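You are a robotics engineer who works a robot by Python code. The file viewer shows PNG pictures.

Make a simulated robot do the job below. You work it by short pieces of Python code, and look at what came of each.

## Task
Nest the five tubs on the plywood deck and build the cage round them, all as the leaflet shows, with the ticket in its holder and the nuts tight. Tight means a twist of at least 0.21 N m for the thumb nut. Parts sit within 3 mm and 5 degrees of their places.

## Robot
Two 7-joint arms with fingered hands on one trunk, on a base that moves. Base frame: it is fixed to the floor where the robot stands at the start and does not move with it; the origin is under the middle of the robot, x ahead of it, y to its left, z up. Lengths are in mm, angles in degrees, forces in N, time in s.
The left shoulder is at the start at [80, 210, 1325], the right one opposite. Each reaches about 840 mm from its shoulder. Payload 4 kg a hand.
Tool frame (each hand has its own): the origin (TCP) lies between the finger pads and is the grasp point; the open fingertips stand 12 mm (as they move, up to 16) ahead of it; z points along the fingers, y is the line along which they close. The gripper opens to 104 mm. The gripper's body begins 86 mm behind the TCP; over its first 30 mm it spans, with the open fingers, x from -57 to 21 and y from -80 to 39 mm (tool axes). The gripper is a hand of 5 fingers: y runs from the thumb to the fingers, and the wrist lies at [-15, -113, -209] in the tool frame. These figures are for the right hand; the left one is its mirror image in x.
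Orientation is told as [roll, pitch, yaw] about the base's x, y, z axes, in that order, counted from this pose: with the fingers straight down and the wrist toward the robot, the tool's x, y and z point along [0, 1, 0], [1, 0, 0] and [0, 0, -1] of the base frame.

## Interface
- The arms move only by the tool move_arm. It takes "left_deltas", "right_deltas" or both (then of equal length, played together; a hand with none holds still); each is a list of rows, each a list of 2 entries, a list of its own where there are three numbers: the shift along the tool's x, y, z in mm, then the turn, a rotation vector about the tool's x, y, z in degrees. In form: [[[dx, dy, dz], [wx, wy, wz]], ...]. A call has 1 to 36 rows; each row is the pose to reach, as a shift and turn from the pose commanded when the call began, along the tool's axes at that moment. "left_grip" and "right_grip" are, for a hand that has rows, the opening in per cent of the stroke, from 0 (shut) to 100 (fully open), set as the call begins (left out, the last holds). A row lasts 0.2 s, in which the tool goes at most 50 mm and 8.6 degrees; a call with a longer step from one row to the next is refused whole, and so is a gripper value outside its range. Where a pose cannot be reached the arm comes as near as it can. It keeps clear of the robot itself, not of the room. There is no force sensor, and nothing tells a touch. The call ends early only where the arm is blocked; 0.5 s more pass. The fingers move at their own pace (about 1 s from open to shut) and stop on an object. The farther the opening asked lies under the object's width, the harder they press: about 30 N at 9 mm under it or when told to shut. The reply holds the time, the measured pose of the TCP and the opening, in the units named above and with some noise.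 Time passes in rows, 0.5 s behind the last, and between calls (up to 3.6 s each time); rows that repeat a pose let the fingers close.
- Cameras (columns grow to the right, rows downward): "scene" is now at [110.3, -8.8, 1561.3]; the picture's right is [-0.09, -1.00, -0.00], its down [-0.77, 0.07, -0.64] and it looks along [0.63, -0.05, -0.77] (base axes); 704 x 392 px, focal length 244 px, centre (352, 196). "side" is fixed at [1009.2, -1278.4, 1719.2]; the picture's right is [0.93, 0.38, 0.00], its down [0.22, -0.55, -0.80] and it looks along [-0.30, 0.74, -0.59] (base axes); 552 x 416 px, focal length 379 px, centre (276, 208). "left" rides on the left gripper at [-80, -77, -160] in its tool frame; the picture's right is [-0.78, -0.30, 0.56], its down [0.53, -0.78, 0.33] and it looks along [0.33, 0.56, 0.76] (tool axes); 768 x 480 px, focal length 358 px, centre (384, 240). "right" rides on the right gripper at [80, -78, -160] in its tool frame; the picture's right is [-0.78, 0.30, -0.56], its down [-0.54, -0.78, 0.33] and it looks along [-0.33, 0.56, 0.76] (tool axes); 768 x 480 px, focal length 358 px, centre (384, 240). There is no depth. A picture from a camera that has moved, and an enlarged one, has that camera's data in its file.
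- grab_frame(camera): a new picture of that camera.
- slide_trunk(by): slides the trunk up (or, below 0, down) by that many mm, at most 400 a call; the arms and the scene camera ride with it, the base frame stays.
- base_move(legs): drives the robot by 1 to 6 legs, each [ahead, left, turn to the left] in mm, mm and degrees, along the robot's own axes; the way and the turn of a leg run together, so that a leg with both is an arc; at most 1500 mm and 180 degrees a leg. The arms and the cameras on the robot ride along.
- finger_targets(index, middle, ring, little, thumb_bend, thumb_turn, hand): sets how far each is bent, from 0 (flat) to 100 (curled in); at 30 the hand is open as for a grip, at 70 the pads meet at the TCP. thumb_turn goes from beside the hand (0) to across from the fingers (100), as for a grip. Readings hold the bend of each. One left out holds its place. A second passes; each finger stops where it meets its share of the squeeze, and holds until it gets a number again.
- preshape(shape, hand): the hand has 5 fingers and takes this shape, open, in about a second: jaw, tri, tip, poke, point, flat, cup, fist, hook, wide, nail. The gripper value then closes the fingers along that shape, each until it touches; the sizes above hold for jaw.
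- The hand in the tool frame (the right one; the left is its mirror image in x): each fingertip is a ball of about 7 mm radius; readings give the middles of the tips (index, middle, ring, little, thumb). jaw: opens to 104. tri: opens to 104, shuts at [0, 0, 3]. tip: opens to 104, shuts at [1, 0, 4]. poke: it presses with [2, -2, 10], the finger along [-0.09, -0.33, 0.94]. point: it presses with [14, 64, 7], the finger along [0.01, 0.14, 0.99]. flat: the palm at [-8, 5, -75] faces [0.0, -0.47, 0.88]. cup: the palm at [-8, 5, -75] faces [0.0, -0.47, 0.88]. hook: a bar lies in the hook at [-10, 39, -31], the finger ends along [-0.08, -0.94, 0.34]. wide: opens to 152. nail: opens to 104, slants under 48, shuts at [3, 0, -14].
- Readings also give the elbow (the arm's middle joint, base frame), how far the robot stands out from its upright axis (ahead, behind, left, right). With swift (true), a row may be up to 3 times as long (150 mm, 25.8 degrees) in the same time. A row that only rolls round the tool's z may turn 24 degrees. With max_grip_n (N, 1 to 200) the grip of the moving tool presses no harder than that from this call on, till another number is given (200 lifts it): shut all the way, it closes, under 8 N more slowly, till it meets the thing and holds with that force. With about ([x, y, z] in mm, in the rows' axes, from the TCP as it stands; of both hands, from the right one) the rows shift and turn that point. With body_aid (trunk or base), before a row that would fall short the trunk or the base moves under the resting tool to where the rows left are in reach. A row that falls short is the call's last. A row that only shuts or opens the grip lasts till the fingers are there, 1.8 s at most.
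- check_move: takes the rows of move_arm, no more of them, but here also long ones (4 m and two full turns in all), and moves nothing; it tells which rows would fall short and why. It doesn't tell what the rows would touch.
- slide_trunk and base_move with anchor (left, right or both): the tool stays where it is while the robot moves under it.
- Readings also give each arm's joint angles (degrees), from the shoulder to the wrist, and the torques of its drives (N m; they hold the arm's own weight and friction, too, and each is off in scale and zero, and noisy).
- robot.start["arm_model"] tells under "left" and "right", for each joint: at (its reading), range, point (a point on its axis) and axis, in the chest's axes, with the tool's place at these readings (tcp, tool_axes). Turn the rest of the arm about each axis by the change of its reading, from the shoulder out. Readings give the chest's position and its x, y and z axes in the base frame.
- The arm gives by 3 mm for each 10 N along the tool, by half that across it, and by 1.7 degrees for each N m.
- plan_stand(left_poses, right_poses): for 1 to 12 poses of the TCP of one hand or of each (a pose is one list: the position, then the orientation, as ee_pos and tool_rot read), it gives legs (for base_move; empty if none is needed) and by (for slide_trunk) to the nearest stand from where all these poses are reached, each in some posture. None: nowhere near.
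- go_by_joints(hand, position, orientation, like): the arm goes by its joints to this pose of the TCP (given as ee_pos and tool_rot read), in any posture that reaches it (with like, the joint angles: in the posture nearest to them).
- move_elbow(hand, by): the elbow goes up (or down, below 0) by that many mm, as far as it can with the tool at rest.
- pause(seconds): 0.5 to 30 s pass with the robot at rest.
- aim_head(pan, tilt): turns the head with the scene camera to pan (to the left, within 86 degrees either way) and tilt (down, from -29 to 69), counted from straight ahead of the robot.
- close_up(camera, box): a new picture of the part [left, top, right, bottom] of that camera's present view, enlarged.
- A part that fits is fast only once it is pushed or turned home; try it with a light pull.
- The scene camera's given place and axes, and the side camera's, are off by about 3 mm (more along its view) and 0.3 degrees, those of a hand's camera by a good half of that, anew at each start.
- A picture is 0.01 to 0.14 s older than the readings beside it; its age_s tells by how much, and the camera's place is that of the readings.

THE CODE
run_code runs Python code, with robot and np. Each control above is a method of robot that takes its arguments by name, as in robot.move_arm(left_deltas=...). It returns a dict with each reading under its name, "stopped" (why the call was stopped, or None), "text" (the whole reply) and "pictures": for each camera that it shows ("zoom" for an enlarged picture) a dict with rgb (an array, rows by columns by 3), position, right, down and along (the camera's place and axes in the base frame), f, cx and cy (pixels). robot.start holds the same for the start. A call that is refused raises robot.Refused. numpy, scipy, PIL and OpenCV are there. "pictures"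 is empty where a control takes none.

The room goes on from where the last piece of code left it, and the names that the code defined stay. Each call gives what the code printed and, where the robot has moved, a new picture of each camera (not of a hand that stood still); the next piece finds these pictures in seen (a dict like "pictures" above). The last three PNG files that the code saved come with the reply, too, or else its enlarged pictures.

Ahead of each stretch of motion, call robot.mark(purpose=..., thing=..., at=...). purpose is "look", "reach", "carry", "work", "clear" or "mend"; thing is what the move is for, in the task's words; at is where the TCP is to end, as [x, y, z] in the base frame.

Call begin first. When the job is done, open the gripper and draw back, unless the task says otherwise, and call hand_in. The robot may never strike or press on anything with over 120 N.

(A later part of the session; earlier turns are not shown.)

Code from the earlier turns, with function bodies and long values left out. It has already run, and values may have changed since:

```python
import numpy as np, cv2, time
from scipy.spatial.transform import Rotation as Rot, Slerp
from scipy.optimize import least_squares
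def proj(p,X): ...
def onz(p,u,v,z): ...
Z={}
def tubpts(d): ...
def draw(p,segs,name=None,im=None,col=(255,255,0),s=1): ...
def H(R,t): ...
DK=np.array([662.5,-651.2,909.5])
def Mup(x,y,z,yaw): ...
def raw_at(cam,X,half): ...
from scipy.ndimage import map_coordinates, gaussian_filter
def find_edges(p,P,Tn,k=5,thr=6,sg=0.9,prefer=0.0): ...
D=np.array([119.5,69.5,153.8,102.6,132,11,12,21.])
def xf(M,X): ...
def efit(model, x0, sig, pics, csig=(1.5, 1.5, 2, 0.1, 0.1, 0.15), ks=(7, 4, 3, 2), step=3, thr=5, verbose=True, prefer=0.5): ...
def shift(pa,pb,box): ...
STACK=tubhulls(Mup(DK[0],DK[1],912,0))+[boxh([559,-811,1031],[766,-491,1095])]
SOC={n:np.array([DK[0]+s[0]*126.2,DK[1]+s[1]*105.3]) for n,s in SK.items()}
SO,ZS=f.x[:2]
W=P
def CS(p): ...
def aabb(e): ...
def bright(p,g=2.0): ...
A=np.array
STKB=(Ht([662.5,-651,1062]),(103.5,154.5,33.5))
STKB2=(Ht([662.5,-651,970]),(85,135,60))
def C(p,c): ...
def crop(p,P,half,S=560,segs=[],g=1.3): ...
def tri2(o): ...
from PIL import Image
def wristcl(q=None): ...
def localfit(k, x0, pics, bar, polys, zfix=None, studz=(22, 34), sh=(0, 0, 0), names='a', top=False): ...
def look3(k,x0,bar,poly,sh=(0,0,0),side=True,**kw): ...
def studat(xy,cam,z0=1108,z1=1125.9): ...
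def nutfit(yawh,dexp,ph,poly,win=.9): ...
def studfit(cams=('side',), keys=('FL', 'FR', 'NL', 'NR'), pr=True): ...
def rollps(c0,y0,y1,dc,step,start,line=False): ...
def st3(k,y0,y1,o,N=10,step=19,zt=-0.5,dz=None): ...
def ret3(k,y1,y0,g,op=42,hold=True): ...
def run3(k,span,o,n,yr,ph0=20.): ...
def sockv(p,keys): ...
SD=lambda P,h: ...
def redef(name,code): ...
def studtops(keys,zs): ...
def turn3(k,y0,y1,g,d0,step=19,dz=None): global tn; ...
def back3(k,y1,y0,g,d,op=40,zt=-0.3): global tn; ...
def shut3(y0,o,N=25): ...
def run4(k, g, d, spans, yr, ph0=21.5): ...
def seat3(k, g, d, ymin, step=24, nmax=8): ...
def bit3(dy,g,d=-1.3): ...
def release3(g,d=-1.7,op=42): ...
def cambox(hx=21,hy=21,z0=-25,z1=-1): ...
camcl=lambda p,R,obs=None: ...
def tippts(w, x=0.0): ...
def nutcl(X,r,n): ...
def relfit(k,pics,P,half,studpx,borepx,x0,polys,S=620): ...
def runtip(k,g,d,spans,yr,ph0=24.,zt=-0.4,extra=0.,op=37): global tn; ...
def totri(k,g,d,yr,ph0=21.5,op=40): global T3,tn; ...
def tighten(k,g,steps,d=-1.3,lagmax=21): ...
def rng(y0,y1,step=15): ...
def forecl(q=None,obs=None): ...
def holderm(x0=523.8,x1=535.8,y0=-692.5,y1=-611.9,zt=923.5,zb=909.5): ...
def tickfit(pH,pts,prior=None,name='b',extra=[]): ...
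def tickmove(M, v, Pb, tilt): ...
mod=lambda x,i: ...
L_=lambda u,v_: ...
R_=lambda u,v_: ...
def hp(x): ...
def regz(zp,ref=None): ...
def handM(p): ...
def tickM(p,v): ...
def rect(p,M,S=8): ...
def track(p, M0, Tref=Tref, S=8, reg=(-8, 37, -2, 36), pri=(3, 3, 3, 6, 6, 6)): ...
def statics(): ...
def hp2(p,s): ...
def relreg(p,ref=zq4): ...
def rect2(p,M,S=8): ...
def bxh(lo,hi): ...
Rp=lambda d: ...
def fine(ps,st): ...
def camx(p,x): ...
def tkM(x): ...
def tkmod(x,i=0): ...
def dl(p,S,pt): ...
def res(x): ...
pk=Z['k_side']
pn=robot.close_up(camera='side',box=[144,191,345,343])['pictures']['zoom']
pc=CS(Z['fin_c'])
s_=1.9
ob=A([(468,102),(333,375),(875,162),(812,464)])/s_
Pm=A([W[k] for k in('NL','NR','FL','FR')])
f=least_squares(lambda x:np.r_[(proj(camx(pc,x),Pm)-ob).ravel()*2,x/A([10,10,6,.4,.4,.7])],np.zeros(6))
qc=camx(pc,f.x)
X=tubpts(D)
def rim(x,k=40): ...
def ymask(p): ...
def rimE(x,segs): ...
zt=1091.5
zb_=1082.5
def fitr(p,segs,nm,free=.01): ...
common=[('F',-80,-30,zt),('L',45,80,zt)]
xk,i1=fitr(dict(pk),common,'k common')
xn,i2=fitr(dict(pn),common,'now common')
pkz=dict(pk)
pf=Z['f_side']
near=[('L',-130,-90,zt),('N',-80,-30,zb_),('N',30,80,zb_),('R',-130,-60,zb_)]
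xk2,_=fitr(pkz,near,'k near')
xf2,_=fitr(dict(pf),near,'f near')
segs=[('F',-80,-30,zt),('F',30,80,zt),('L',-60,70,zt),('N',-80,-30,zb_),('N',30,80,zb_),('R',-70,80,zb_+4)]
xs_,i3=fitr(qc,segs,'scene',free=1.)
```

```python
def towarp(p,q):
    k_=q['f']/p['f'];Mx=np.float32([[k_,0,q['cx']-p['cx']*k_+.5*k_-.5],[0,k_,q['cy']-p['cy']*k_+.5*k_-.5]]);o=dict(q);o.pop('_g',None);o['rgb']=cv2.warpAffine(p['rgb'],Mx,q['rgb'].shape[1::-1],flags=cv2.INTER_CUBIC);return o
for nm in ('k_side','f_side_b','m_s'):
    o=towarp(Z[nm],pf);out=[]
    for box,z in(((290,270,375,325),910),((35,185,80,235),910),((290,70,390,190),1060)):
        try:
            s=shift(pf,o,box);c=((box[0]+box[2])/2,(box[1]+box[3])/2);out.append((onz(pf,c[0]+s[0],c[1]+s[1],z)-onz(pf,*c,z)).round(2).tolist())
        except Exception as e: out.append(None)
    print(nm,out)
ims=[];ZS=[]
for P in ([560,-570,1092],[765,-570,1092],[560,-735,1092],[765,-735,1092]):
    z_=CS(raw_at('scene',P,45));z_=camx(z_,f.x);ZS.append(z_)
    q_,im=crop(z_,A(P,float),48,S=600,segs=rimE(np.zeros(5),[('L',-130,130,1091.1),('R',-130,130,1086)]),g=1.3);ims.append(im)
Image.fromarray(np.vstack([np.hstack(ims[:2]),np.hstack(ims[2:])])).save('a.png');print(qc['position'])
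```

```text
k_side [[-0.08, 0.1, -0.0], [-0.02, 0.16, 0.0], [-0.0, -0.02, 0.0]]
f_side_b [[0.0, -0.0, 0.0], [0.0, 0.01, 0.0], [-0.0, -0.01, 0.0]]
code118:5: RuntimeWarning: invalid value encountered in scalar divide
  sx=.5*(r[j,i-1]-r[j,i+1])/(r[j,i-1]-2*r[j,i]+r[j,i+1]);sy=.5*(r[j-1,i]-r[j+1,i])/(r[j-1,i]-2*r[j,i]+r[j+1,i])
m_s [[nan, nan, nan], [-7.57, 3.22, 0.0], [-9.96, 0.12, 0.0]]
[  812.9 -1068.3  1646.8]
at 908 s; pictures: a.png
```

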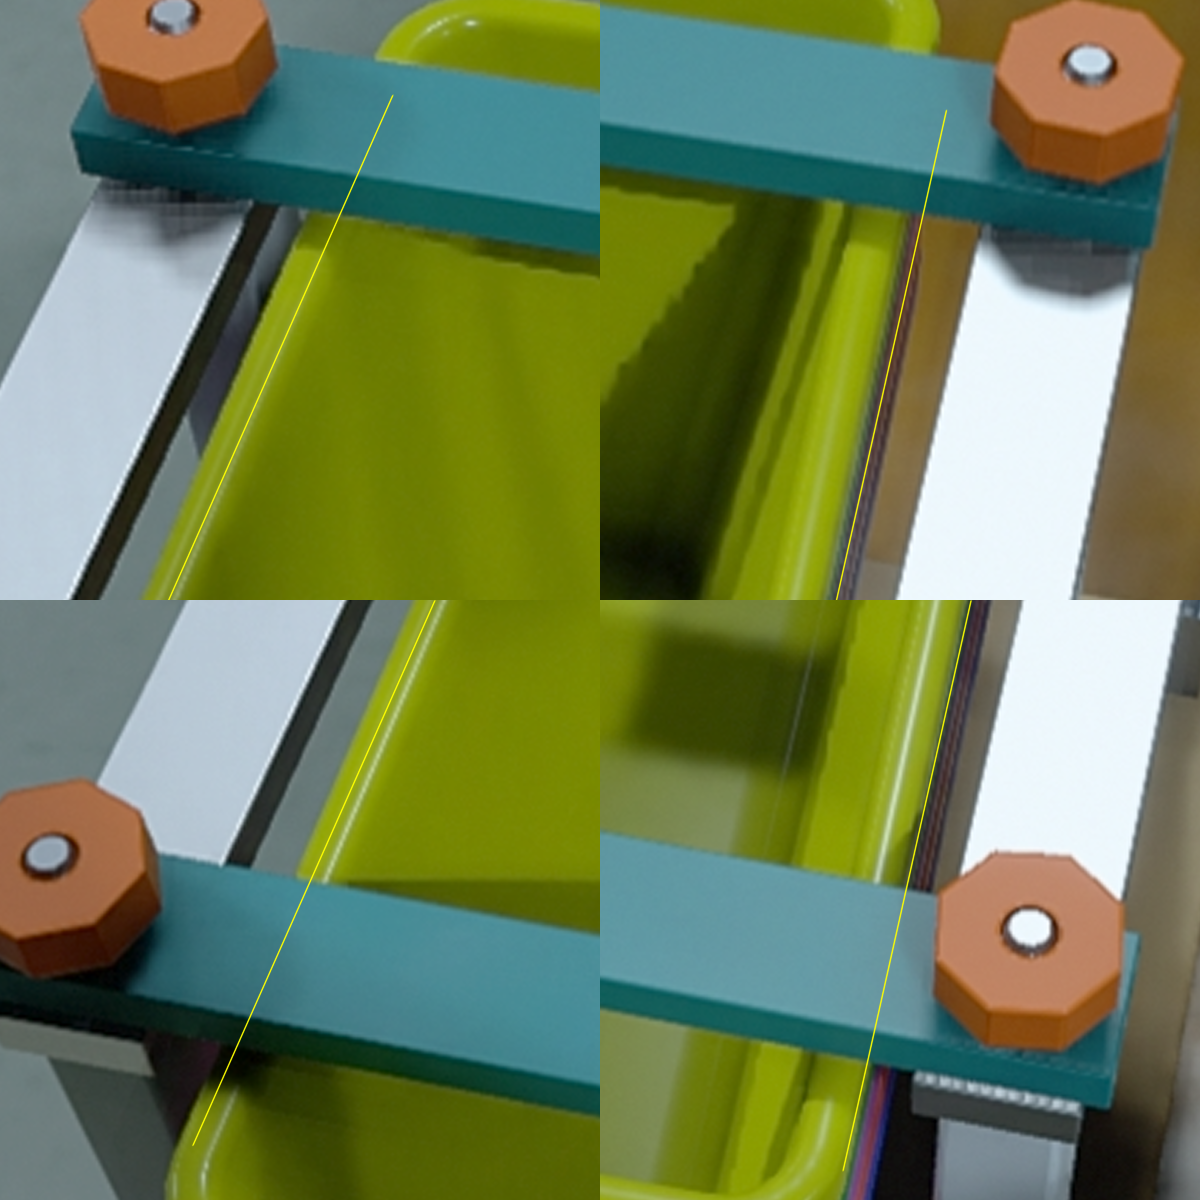

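```python
def mosaic(cam,box,S=6):
    # one sharp picture of a part of the resting camera's view, from several enlargements
    p=robot.grab_frame(camera=cam)['pictures'][cam];Hh,Ww=p['rgb'].shape[:2];tw,th=int(np.ceil(Ww/S/2))*2,0
    th=tw*Hh/Ww;x0,y0,x1,y1=box;out=np.zeros((int((y1-y0)*S),int((x1-x0)*S),3),'float32');wt=np.zeros(out.shape[:2],'float32');ps=[p]
    q=dict(p);q['f']=p['f']*S;q['cx']=(p['cx']-x0)*S;q['cy']=(p['cy']-y0)*S
    for yy in np.linspace(y0,max(y0,y1-th),max(1,int(np.ceil((y1-y0-4)/(th-4))))):
        for xx in np.linspace(x0,max(x0,x1-tw),max(1,int(np.ceil((x1-x0-4)/(tw-4))))):
            z=robot.close_up(camera=cam,box=[int(round(xx)),int(round(yy)),int(round(xx))+tw,int(round(yy+th))])['pictures']['zoom'];ps.append(z)
            k_=q['f']/z['f'];Mx=np.float32([[k_,0,q['cx']-z['cx']*k_+.5*k_-.5],[0,k_,q['cy']-z['cy']*k_+.5*k_-.5]])
            w_=np.zeros(z['rgb'].shape[:2],'float32');w_[3:-3,3:-3]=1
            a=cv2.warpAffine(z['rgb'].astype('float32'),Mx,out.shape[1::-1],flags=cv2.INTER_CUBIC);w_=cv2.warpAffine(w_,Mx,out.shape[1::-1]);out+=a*w_[...,None];wt+=w_
    q['rgb']=np.clip(out/np.maximum(wt,1e-3)[...,None],0,255).astype('uint8');q['position']=np.mean([z['position'] for z in ps],0)
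    Rm=Rot.from_matrix([np.c_[z['right'],z['down'],z['along']] for z in ps]).mean().as_matrix();q['right'],q['down'],q['along']=Rm.T
    print(cam,len(ps),np.std([z['position'] for z in ps],0).round(2));return q
mS=mosaic('scene',[262,135,400,282]);mD=mosaic('side',[195,188,325,305]);mL=mosaic('left',[270,15,540,335],S=4)
Z['mS'],Z['mD'],Z['mL']=mS,mD,mL
cS,cD_,cL=CS(mS),C(mD,'side'),C(mL,'left')
Image.fromarray(draw(bright(cS,1.3),[],s=1.4)).save('a.png');Image.fromarray(draw(bright(cL,1.5),[],s=1)).save('b.png');Image.fromarray(draw(cD_,[],s=1.4)).save('c.png')
```

```text
scene 7 [0. 0. 0.]
side 5 [0. 0. 0.]
left 7 [0. 0. 0.]
at 921 s; pictures: a.png, b.png, c.png
```

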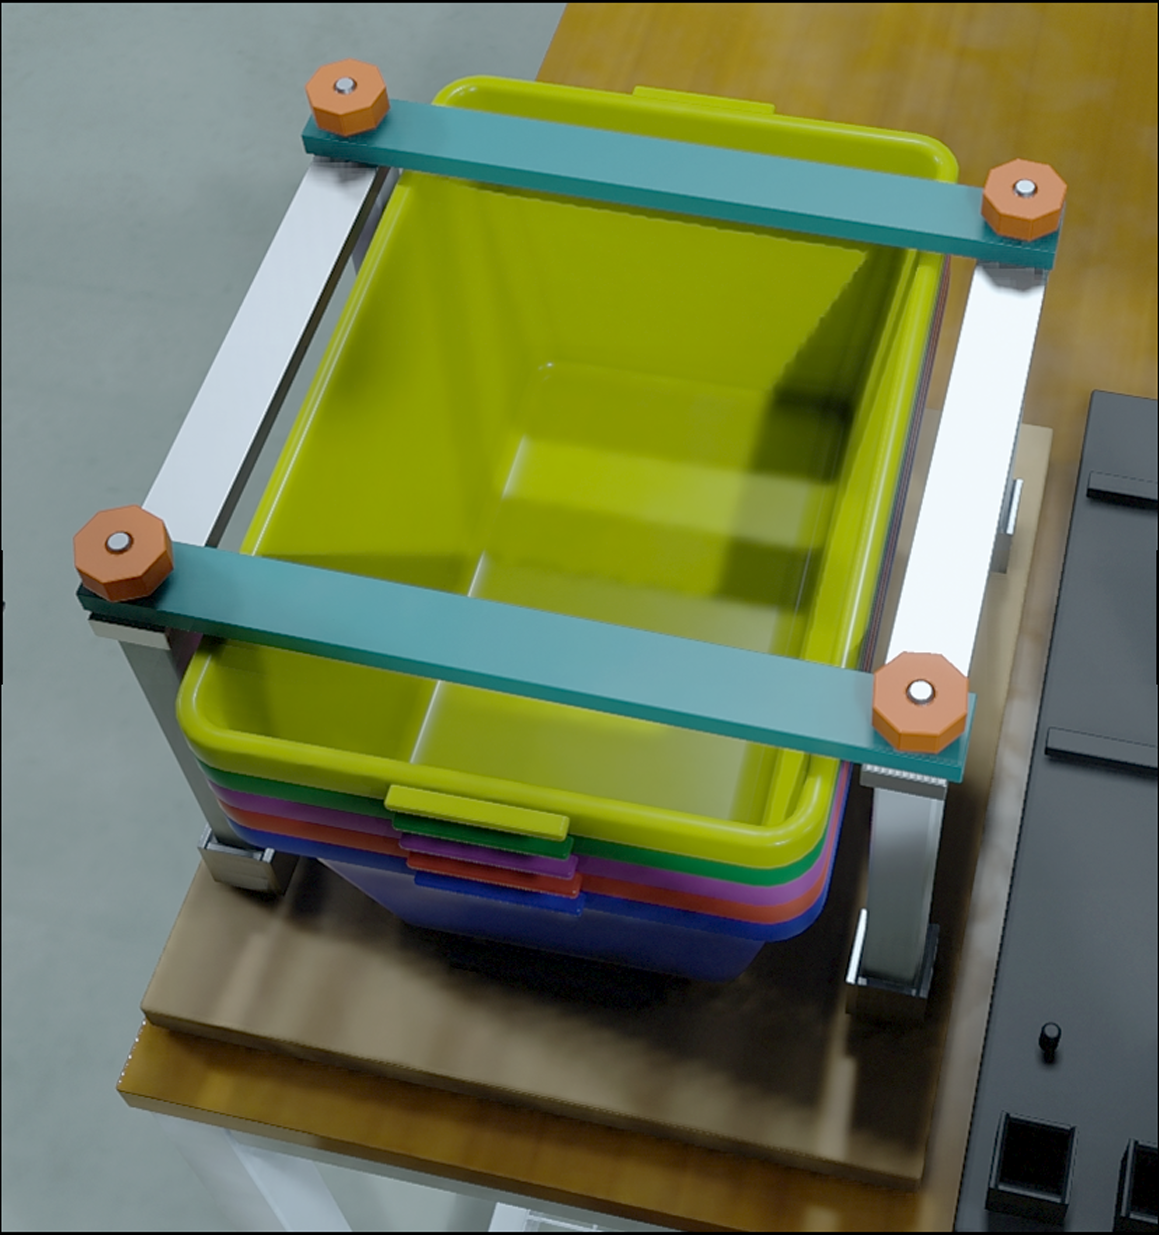

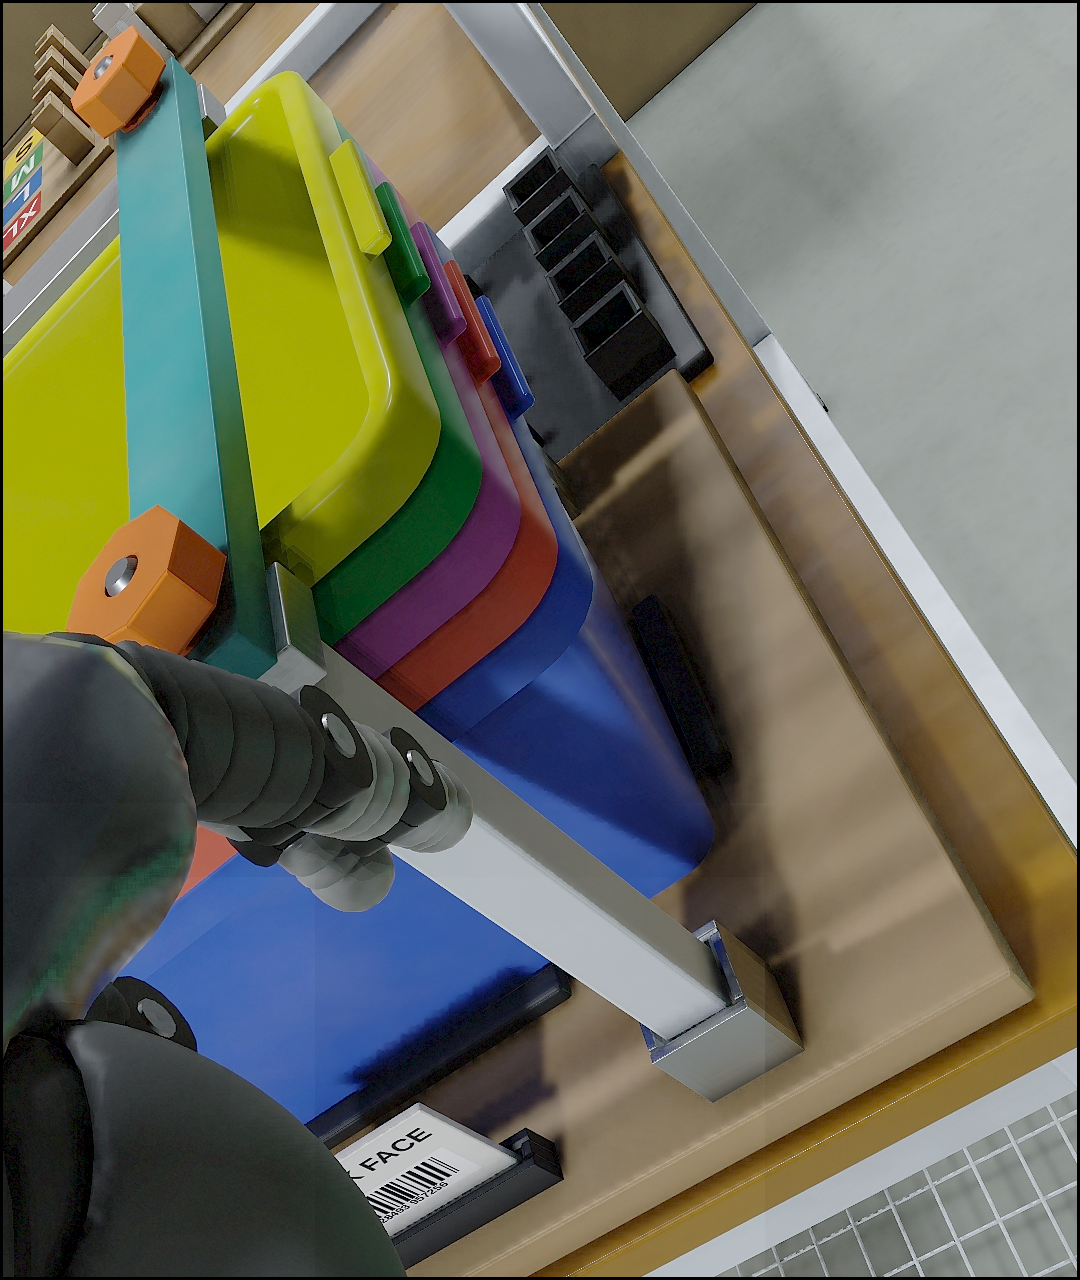

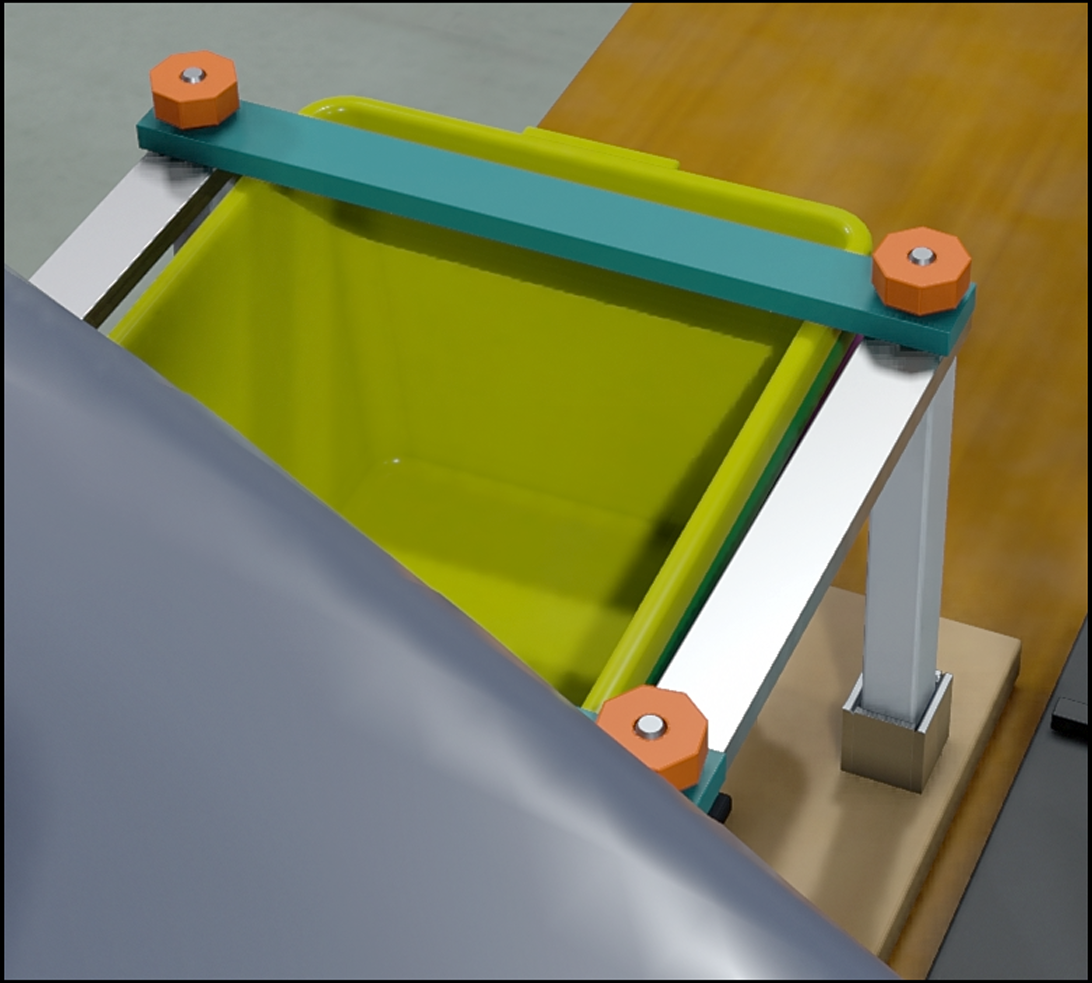

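```python
print(SOC,SO,ZS if np.isscalar(ZS) else 'ZS overwritten')
```

```text
{'NL': array([ 536.3, -545.9]), 'NR': array([ 536.3, -756.5]), 'FL': array([ 788.7, -545.9]), 'FR': array([ 788.7, -756.5])} 14.515884778989344 ZS overwritten
at 921 s; pictures: none, as the robot has not moved
```

```python
import colorsys
def classes(p):
    im=gaussian_filter(p['rgb'].astype('float32'),(.8,.8,0));hsv=cv2.cvtColor(im/255,cv2.COLOR_RGB2HSV);h_,s__,v_=hsv[...,0],hsv[...,1],hsv[...,2]
    c=np.full(h_.shape,-1);ok=(s__>.42)&(v_>.05)
    c[ok&(h_>52)&(h_<85)]=0;c[ok&(h_>=85)&(h_<175)]=1;c[ok&(h_>268)&(h_<335)]=2;c[ok&((h_>=335)|(h_<18))]=3;c[ok&(h_>205)&(h_<=262)]=4
    return c
def bpts(p,c,a,b,step=3):
    from scipy.ndimage import binary_opening,distance_transform_edt as edt
    A_=binary_opening(c==a,iterations=1);B_=binary_opening(c==b,iterations=1);da,db=edt(~A_),edt(~B_);d=gaussian_filter(da-db,.7);near=(da+db)<5.5
    P=[]
    for ax in (0,1):
        d0=d[:-1] if ax==0 else d[:,:-1];d1=d[1:] if ax==0 else d[:,1:];n0=near[:-1] if ax==0 else near[:,:-1]
        j,i=np.where((d0*d1<0)&n0);t=d0[j,i]/(d0[j,i]-d1[j,i]);P.append(np.c_[i+.5+t*(ax==1),j+.5+t*(ax==0)])
    return np.vstack(P)[::step]
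PIC=[cS,cL,cD_];BP={}
for i,p in enumerate(PIC):
    c=classes(p)
    for a in range(4): BP[i,a]=bpts(p,c,a,a+1)
print({k:len(v_) for k,v_ in BP.items()})
def backp(p,U,z):
    d=(U[:,:1]-p['cx'])/p['f']*p['right']+(U[:,1:]-p['cy'])/p['f']*p['down']+p['along'];return p['position']+d*((z-p['position'][2])/d[:,2:])
def sdr(P,cx,cy,yaw,b,a,r):
    c_,s_=np.cos(np.radians(yaw)),np.sin(np.radians(yaw));x=(P[:,0]-cx)*c_+(P[:,1]-cy)*s_;y=-(P[:,0]-cx)*s_+(P[:,1]-cy)*c_
    qx,qy=abs(x)-(b-r),abs(y)-(a-r);return np.hypot(np.maximum(qx,0),np.maximum(qy,0))+np.minimum(np.maximum(qx,qy),0)-r,x,y
ims=[]
for i,p in enumerate(PIC):
    im=draw(bright(p,1.3),[]).copy()
    for a in range(4):
        U=BP[i,a]
        if not len(U): continue
        d,x,y=sdr(backp(p,U,1082.5-13*a),DK[0],DK[1],0,102.6,153.8,21);ok=(abs(d)<7)&~((abs(x)<(34 if i==0 else 75))&(y<0))
        if i==0: ok&=(y<-128)|(a==0)
        if i==1: ok&=(x<0)
        if i==2: ok&=(a==0)
        BP[i,a]=U[ok]
        for u in U[ok]: cv2.circle(im,(int(u[0]),int(u[1])),1,(255,255,255),-1)
        if ok.any(): print(i,a,ok.sum(),'mean d',d[ok].mean().round(2))
    ims.append(im)
Image.fromarray(ims[0]).save('a.png');Image.fromarray(ims[1][300:800,200:700]).resize((1000,1000)).save('b.png');Image.fromarray(ims[2]).save('c.png')
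```

```text
{(0, 0): 514, (0, 1): 179, (0, 2): 182, (0, 3): 172, (1, 0): 300, (1, 1): 128, (1, 2): 177, (1, 3): 245, (2, 0): 328, (2, 1): 7, (2, 2): 0, (2, 3): 0}
0 0 151 mean d -1.79
0 1 112 mean d -1.57
0 2 119 mean d -1.65
0 3 112 mean d -1.38
1 0 32 mean d -1.75
1 1 77 mean d -0.61
1 2 110 mean d -1.3
1 3 138 mean d -0.97
2 0 155 mean d -2.51
at 921 s; pictures: a.png, b.png, c.png
```

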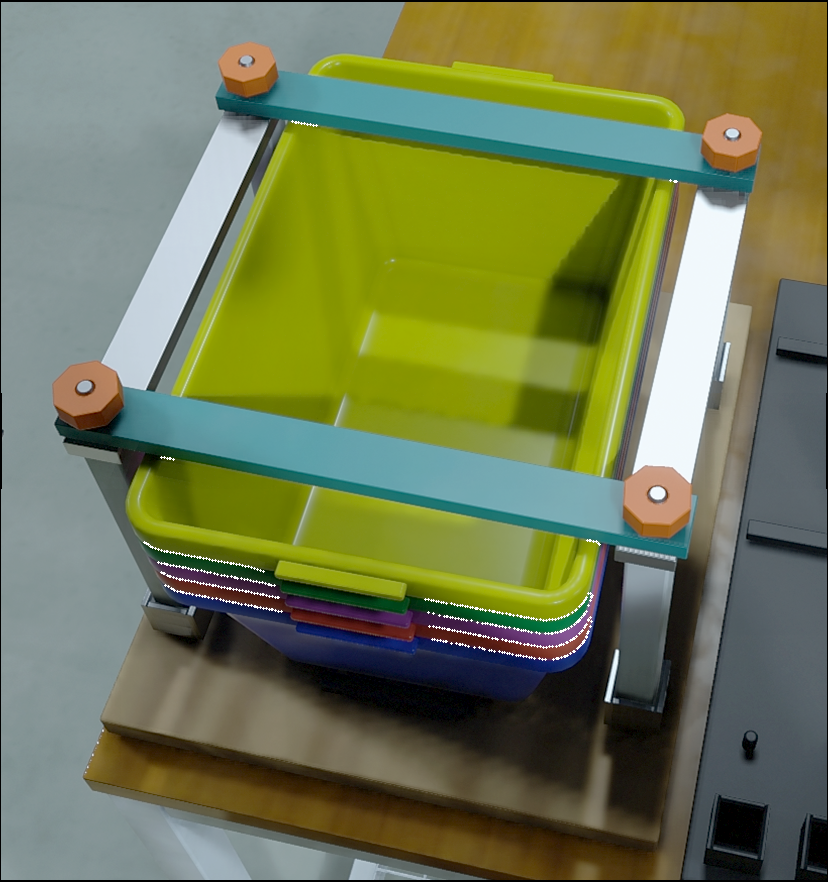

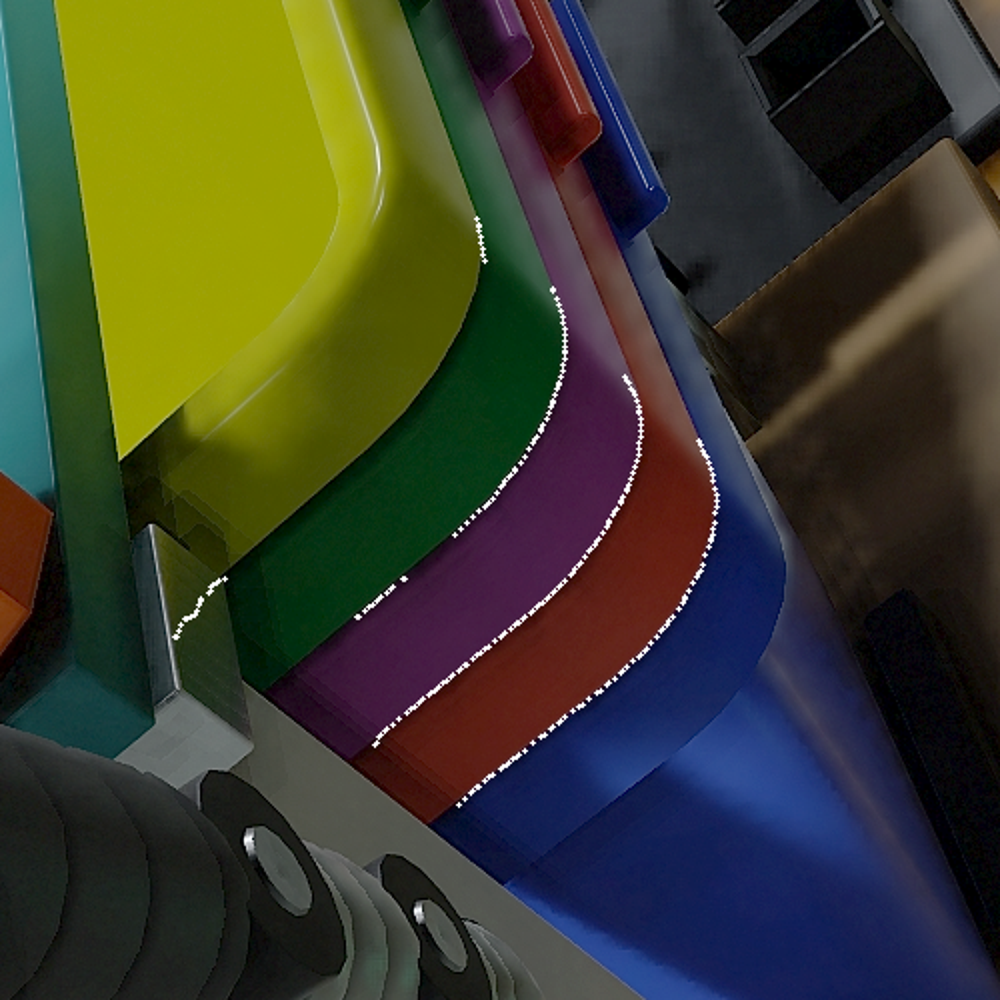

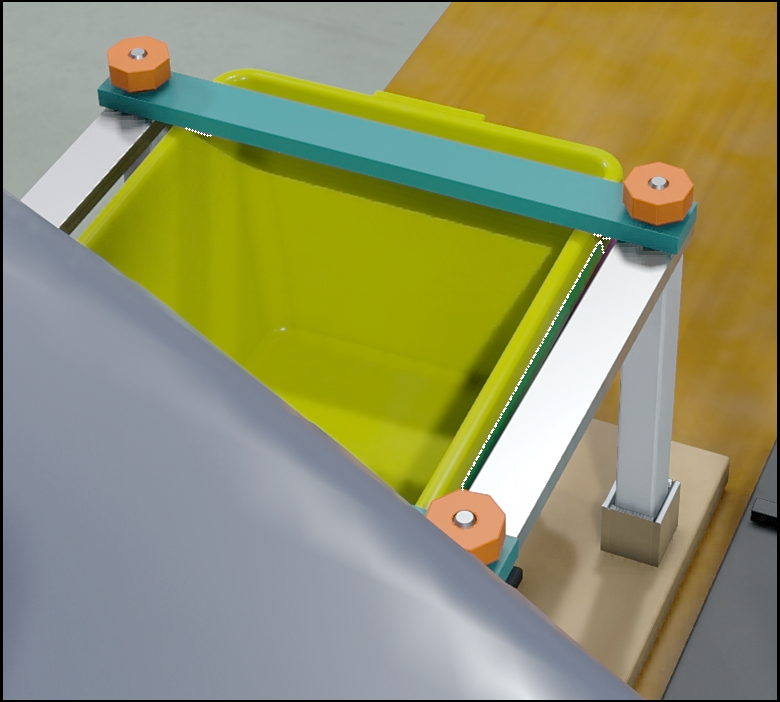

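```python
ZS=934.
cK=C(dict(Z['k_side']),'side');cF=C(dict(Z['f_side']),'side')
PIC=[cS,cL,cD_,cK];CI=[0,1,2,2]
for p in PIC: p['_g']=gaussian_filter(255*(p['rgb']/255.)**(1/1.7),(.9,.9,0))
print(onz(cS,1052/1.4,429/1.4,909.5),onz(cS,141/1.4,1008/1.4,909.5),onz(cS,921/1.4,1178/1.4,909.5),onz(cL,1010,968,909.5),onz(cD_,1020/1.4,638/1.4,909.5))
# socket height from two views
print(tri2.__doc__,[ (z,onz(cL,739,1002,z).round(1).tolist()) for z in (930,932,934,936,938)],onz(cL,804,1048,909.5).round(1))
print([ (z,onz(cD_,921/1.4,731/1.4,z).round(1).tolist()) for z in (930,932,934,936,938)],onz(cD_,921/1.4,791/1.4,909.5).round(1))
```

```text
[ 811.4 -478.4  909.5] [ 512.8 -826.   909.5] [ 811.1 -826.4  909.5] [ 513.5 -828.2  909.5] [ 812.1 -476.8  909.5]
None [(930, [531.6, -768.5, 930.0]), (932, [530.2, -769.1, 932.0]), (934, [528.8, -769.8, 934.0]), (936, [527.3, -770.5, 936.0]), (938, [525.9, -771.2, 938.0])] [ 523.2 -773.3  909.5]
[(930, [799.3, -551.9, 930.0]), (932, [799.9, -553.8, 932.0]), (934, [800.4, -555.6, 934.0]), (936, [800.9, -557.5, 936.0]), (938, [801.5, -559.3, 938.0])] [ 802.8 -559.3  909.5]
at 921 s; pictures: none, as the robot has not moved
```

```python
ZS=939.5
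STUD={(0,'NL'):A([345,85])/1.4,(0,'FL'):A([1025,187])/1.4,(0,'NR'):A([119,541])/1.4,(0,'FR'):A([921,691])/1.4,(1,'NR'):A([117,574.]),(1,'FR'):A([102,68.]),(2,'NL'):A([193,73])/1.4,(2,'FL'):A([922,254])/1.4,(2,'FR'):A([651,726])/1.4}
names=dict(hx=(149.5,1),hy=(174.5,1),so=(14.5,.3),zs=(939.5,1),b=(102.6,1),a=(153.8,1),r=(21,2),z0=(1082.5,2),st=(13,.3),zt=(1126.9,1),tx=(0,5),ty=(0,5),tyaw=(0,1),zr=(1093.5,2),bs=(0,.7))
for k_ in('NL','NR','FL','FR'): names[k_+'x']=(0,2);names[k_+'y']=(0,2)
for a in range(1,5): names['ex%d'%a]=(0,.5);names['ey%d'%a]=(0,.5);names['ew%d'%a]=(0,.2)
for i,sg in enumerate(([5,5,5,.3,.3,.5],[4,4,4,.3,.3,.4],[2,2,2,.1,.1,.1])):
    for j in range(6): names['c%d%d'%(i,j)]=(0,sg[j])
NK=list(names);X0=A([names[k_][0] for k_ in NK],float);SG=A([names[k_][1] for k_ in NK],float)
def unp(u):
    d=dict(zip(NK,X0+u*SG));return d,[camx(p,A([d['c%d%d'%(CI[i],j)] for j in range(6)])) for i,p in enumerate(PIC)]
def tubL(d,a,S):
    e=[d.get(n+str(a),0) for n in('ex','ey','ew')];return xf(H(Rot.from_euler('z',d['tyaw']+e[2],degrees=True).as_matrix(),[DK[0]+d['tx']+e[0],DK[1]+d['ty']+e[1],0]),A(S,float))
def arc(d,a,sx,sy,t0_,t1_,n=6):
    t=np.radians(np.linspace(t0_,t1_,n));return tubL(d,a,np.c_[sx*(d['b']-d['r']+d['r']*np.cos(t)),sy*(d['a']-d['r']+d['r']*np.sin(t)),np.full(n,d['z0']-d['st']*a)])
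def lines(d,i):
    so,zs=d['so'],d['zs'];hx,hy=d['hx'],d['hy'];L=[];b,a_=d['b'],d['a'];zz=lambda a:d['z0']-d['st']*a
    def sk(n,*ss):
        for s in ss:
            c=SOC[n]
            if s[0]=='v': L.append(A([[c[0]+s[1]*so,c[1]+s[2]*so,z] for z in(912,935)]))
            elif s[0]=='x': L.append(A([[c[0]+t,c[1]+s[1]*so,909.5] for t in(-12,12)]))
            elif s[0]=='y': L.append(A([[c[0]+s[1]*so,c[1]+t,909.5] for t in(-12,12)]))
    dk=lambda *P:L.append(A(P,float)+[DK[0],DK[1],0])
    sil_=lambda th:d['zr']-4+4*np.tan(np.radians(th)/2)
    if i==0:
        sk('FR',('v',-1,-1),('x',-1),('y',1));sk('NR',('x',-1),('v',-1,-1));sk('FL',('y',1))
        dk([-hx,-170,909],[-hx,-130,909]);dk([hx-15,hy,909],[hx-3,hy,909])
        for a in range(4):
            L+=[tubL(d,a,[[-80,-a_,zz(a)],[-36,-a_,zz(a)]]),tubL(d,a,[[32,-a_,zz(a)],[80,-a_,zz(a)]]),arc(d,a,1,-1,15,90),arc(d,a,-1,-1,45,90)]
        L+=[tubL(d,0,[[b,-70,zz(0)],[b,85,zz(0)]]),tubL(d,4,[[b,-70,zz(4)],[b,120,zz(4)]]),arc(d,4,1,-1,0,45)]
        L+=[tubL(d,0,[[-b+d['bs'],-70,sil_(24)],[-b+d['bs'],85,sil_(24)]])]+[tubL(d,0,[[x0,a_-d['bs'],sil_(46)],[x1,a_-d['bs'],sil_(46)]]) for x0,x1 in((-80,-32),(30,80))]
    if i==1:
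        sk('NR',('v',-1,1),('v',-1,-1),('y',-1),('x',-1))
        for a in range(5):
            L+=[arc(d,a,-1,-1,0,90,9),tubL(d,a,[[-b,-a_+d['r'],zz(a)],[-b,-a_+d['r']+4+3*a,zz(a)]])]
            if a<4: L.append(tubL(d,a,[[-b+d['r'],-a_,zz(a)],[-45,-a_,zz(a)]]))
        dk([-hx,-170,909],[-hx,-170,909.2])
    if i==2:
        sk('FL',('v',-1,-1),('v',1,-1),('x',-1),('y',1));dk([hx-50,hy,909],[hx-3,hy,909])
        L+=[tubL(d,0,[[b,-70,zz(0)],[b,95,zz(0)]]),tubL(d,0,[[-b+d['bs'],35,sil_(36)],[-b+d['bs'],88,sil_(36)]])]+[tubL(d,0,[[x0,a_-d['bs'],sil_(51)],[x1,a_-d['bs'],sil_(51)]]) for x0,x1 in((-80,-32),(30,80))]
    if i==3:
        for n in('FL','FR','NR'): sk(n,('v',-1,-1),('x',-1),('y',1))
        dk([hx-50,hy,909],[hx-3,hy,909]);dk([-hx,-170,909],[-hx,-130,909])
    return [S for S in L if np.linalg.norm(S[-1]-S[0])>1]
d0,_=unp(np.zeros(len(NK)));NS=[[[max(1,int(np.linalg.norm(b_-a_)/1.5)) for a_,b_ in zip(S[:-1],S[1:])] for S in lines(d0,i)] for i in range(4)]
def samp(d,i):
    P=[];Tn=[]
    for S,nn in zip(lines(d,i),NS[i]):
        for a_,b_,k_ in zip(S[:-1],S[1:],nn):
            t=(np.arange(k_)+.5)/k_;P.append(a_+(b_-a_)*t[:,None]);Tn.append(np.tile((b_-a_)/np.linalg.norm(b_-a_),(k_,1)))
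    return np.vstack(P),np.vstack(Tn)
def rstud(d,pp): return np.concatenate([(proj(pp[i],A([SOC[k_][0]+d[k_+'x'],SOC[k_][1]+d[k_+'y'],d['zt']]))-uv)/.7 for (i,k_),uv in STUD.items()])
PK=[(1,'NR',-1,-1,(804,1048)),(1,'NR',-1,1,(713,1101)),(0,'FR',-1,-1,(847/1.4,1010/1.4)),(0,'FR',1,-1,(923/1.4,1021/1.4)),(2,'FL',-1,-1,(842/1.4,769/1.4)),(2,'FL',1,-1,(921/1.4,791/1.4))]
def rpk(d,pp): return np.concatenate([(proj(pp[i],A([SOC[n][0]+sx*d['so'],SOC[n][1]+sy*d['so'],909.5]))-uv)/1.5 for i,n,sx,sy,uv in PK])
def rb(d,pp):
    o=[]
    for (i,a),U in BP.items():
        if len(U)<40 or (i,a)==(1,0): continue
        dd=sdr(backp(pp[i],U[::6],d['z0']-d['st']*a),DK[0]+d['tx'],DK[1]+d['ty'],d['tyaw'],d['b'],d['a'],d['r'])[0];o.append(np.sign(dd)*np.sqrt(2*np.log1p(dd*dd/.5))*.5)
    return np.concatenate(o)
u=least_squares(lambda u:np.r_[rstud(*unp(u)),rpk(*unp(u)),rb(*unp(u)),u],np.zeros(len(NK))).x
d,pp=unp(u);print({k_:round(v_,2) for k_,v_ in d.items() if k_[0]!='e'})
for k_ in (4,3,2):
    d,pp=unp(u);E_=[]
    for i in range(4):
        P,Tn=samp(d,i);e,nr,ok=find_edges(pp[i],P,Tn,k=k_,thr=3,prefer=.5);E_.append((e[ok],nr[ok],ok))
    def res(u):
        d,pp=unp(u);r_=np.concatenate([((proj(pp[i],samp(d,i)[0][E_[i][2]])-E_[i][0])*E_[i][1]).sum(1)/.7 for i in range(4)]);r_=np.sign(r_)*np.sqrt(2*np.log1p(r_*r_/2))
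        return np.r_[r_*.35,rstud(d,pp),rpk(d,pp)*.5,u]
    ff=least_squares(res,u,max_nfev=20);u=ff.x
d,pp=unp(u);sd=dict(zip(NK,np.sqrt(np.diag(np.linalg.inv(ff.jac.T@ff.jac)))*SG))
print('; '.join('%s %.2f±%.2f'%(k_,d[k_],sd[k_]) for k_ in NK));print('studs px',(rstud(d,pp)*.7).round(1))
draw(bright(pp[0],1.4),lines(d,0),'a.png',s=1.4);draw(bright(pp[1],1.5),lines(d,1),'b.png');Image.fromarray(np.hstack([draw(pp[2],lines(d,2)),cv2.resize(draw(pp[3],lines(d,3),s=1.7),(938,702))])).save('c.png')
```

```text
{'hx': np.float64(149.5), 'hy': np.float64(174.5), 'so': np.float64(14.4), 'zs': np.float64(939.5), 'b': np.float64(102.59), 'a': np.float64(153.78), 'r': np.float64(19.48), 'z0': np.float64(1084.5), 'st': np.float64(13.21), 'zt': np.float64(1126.48), 'tx': np.float64(-1.28), 'ty': np.float64(0.36), 'tyaw': np.float64(0.69), 'zr': np.float64(1093.5), 'bs': np.float64(0.0), 'NLx': np.float64(0.63), 'NLy': np.float64(-0.44), 'NRx': np.float64(-1.13), 'NRy': np.float64(0.24), 'FLx': np.float64(0.1), 'FLy': np.float64(-1.13), 'FRx': np.float64(-0.97), 'FRy': np.float64(-1.07), 'c00': np.float64(0.46), 'c01': np.float64(-0.98), 'c02': np.float64(2.45), 'c03': np.float64(-0.09), 'c04': np.float64(0.02), 'c05': np.float64(-0.16), 'c10': np.float64(-1.15), 'c11': np.float64(1.67), 'c12': np.float64(1.29), 'c13': np.float64(0.01), 'c14': np.float64(0.1), 'c15': np.float64(0.1), 'c20': np.float64(0.22), 'c21': np.float64(0.08), 'c22': np.float64(-0.33), 'c23': np.float64(-0.02), 'c24': np.float64(-0.0), 'c25': np.float64(0.01)}
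hx 150.16±0.36; hy 174.46±0.41; so 14.64±0.08; zs 939.50±1.00; b 102.29±0.25; a 154.24±0.46; r 19.24±0.32; z0 1085.04±0.49; st 13.45±0.07; zt 1126.69±0.48; tx -1.05±0.29; ty 0.86±0.51; tyaw 0.83±0.08; zr 1093.14±0.92; bs 0.53±0.53; NLx -0.05±0.48; NLy -0.20±0.67; NRx -0.92±0.43; NRy 0.13±0.45; FLx -0.47±0.37; FLy -0.19±0.66; FRx -1.02±0.35; FRy -0.54±0.52; ex1 -0.39±0.26; ey1 0.34±0.13; ew1 0.13±0.10; ex2 -0.01±0.25; ey2 0.39±0.13; ew2 -0.01±0.08; ex3 0.06±0.24; ey3 0.52±0.15; ew3 0.04±0.09; ex4 0.47±0.15; ey4 0.32±0.29; ew4 -0.07±0.09; c00 0.99±1.25; c01 -1.77±1.16; c02 1.31±0.96; c03 0.09±0.09; c04 -0.02±0.08; c05 0.00±0.07; c10 -0.50±0.50; c11 1.15±1.01; c12 1.52±0.83; c13 -0.02±0.13; c14 0.11±0.06; c15 0.24±0.11; c20 1.18±1.11; c21 0.42±1.04; c22 0.05±1.10; c23 0.01±0.06; c24 -0.01±0.06; c25 0.12±0.05
studs px [ 0.2 -0.2 -0.3  0.2  0.   0.1  0.2  0.3 -0.1 -0.  -0.   0.1 -0.2  0.1  0.3 -0.2 -0.1 -0.2]
at 921 s; pictures: a.png, b.png, c.png
```

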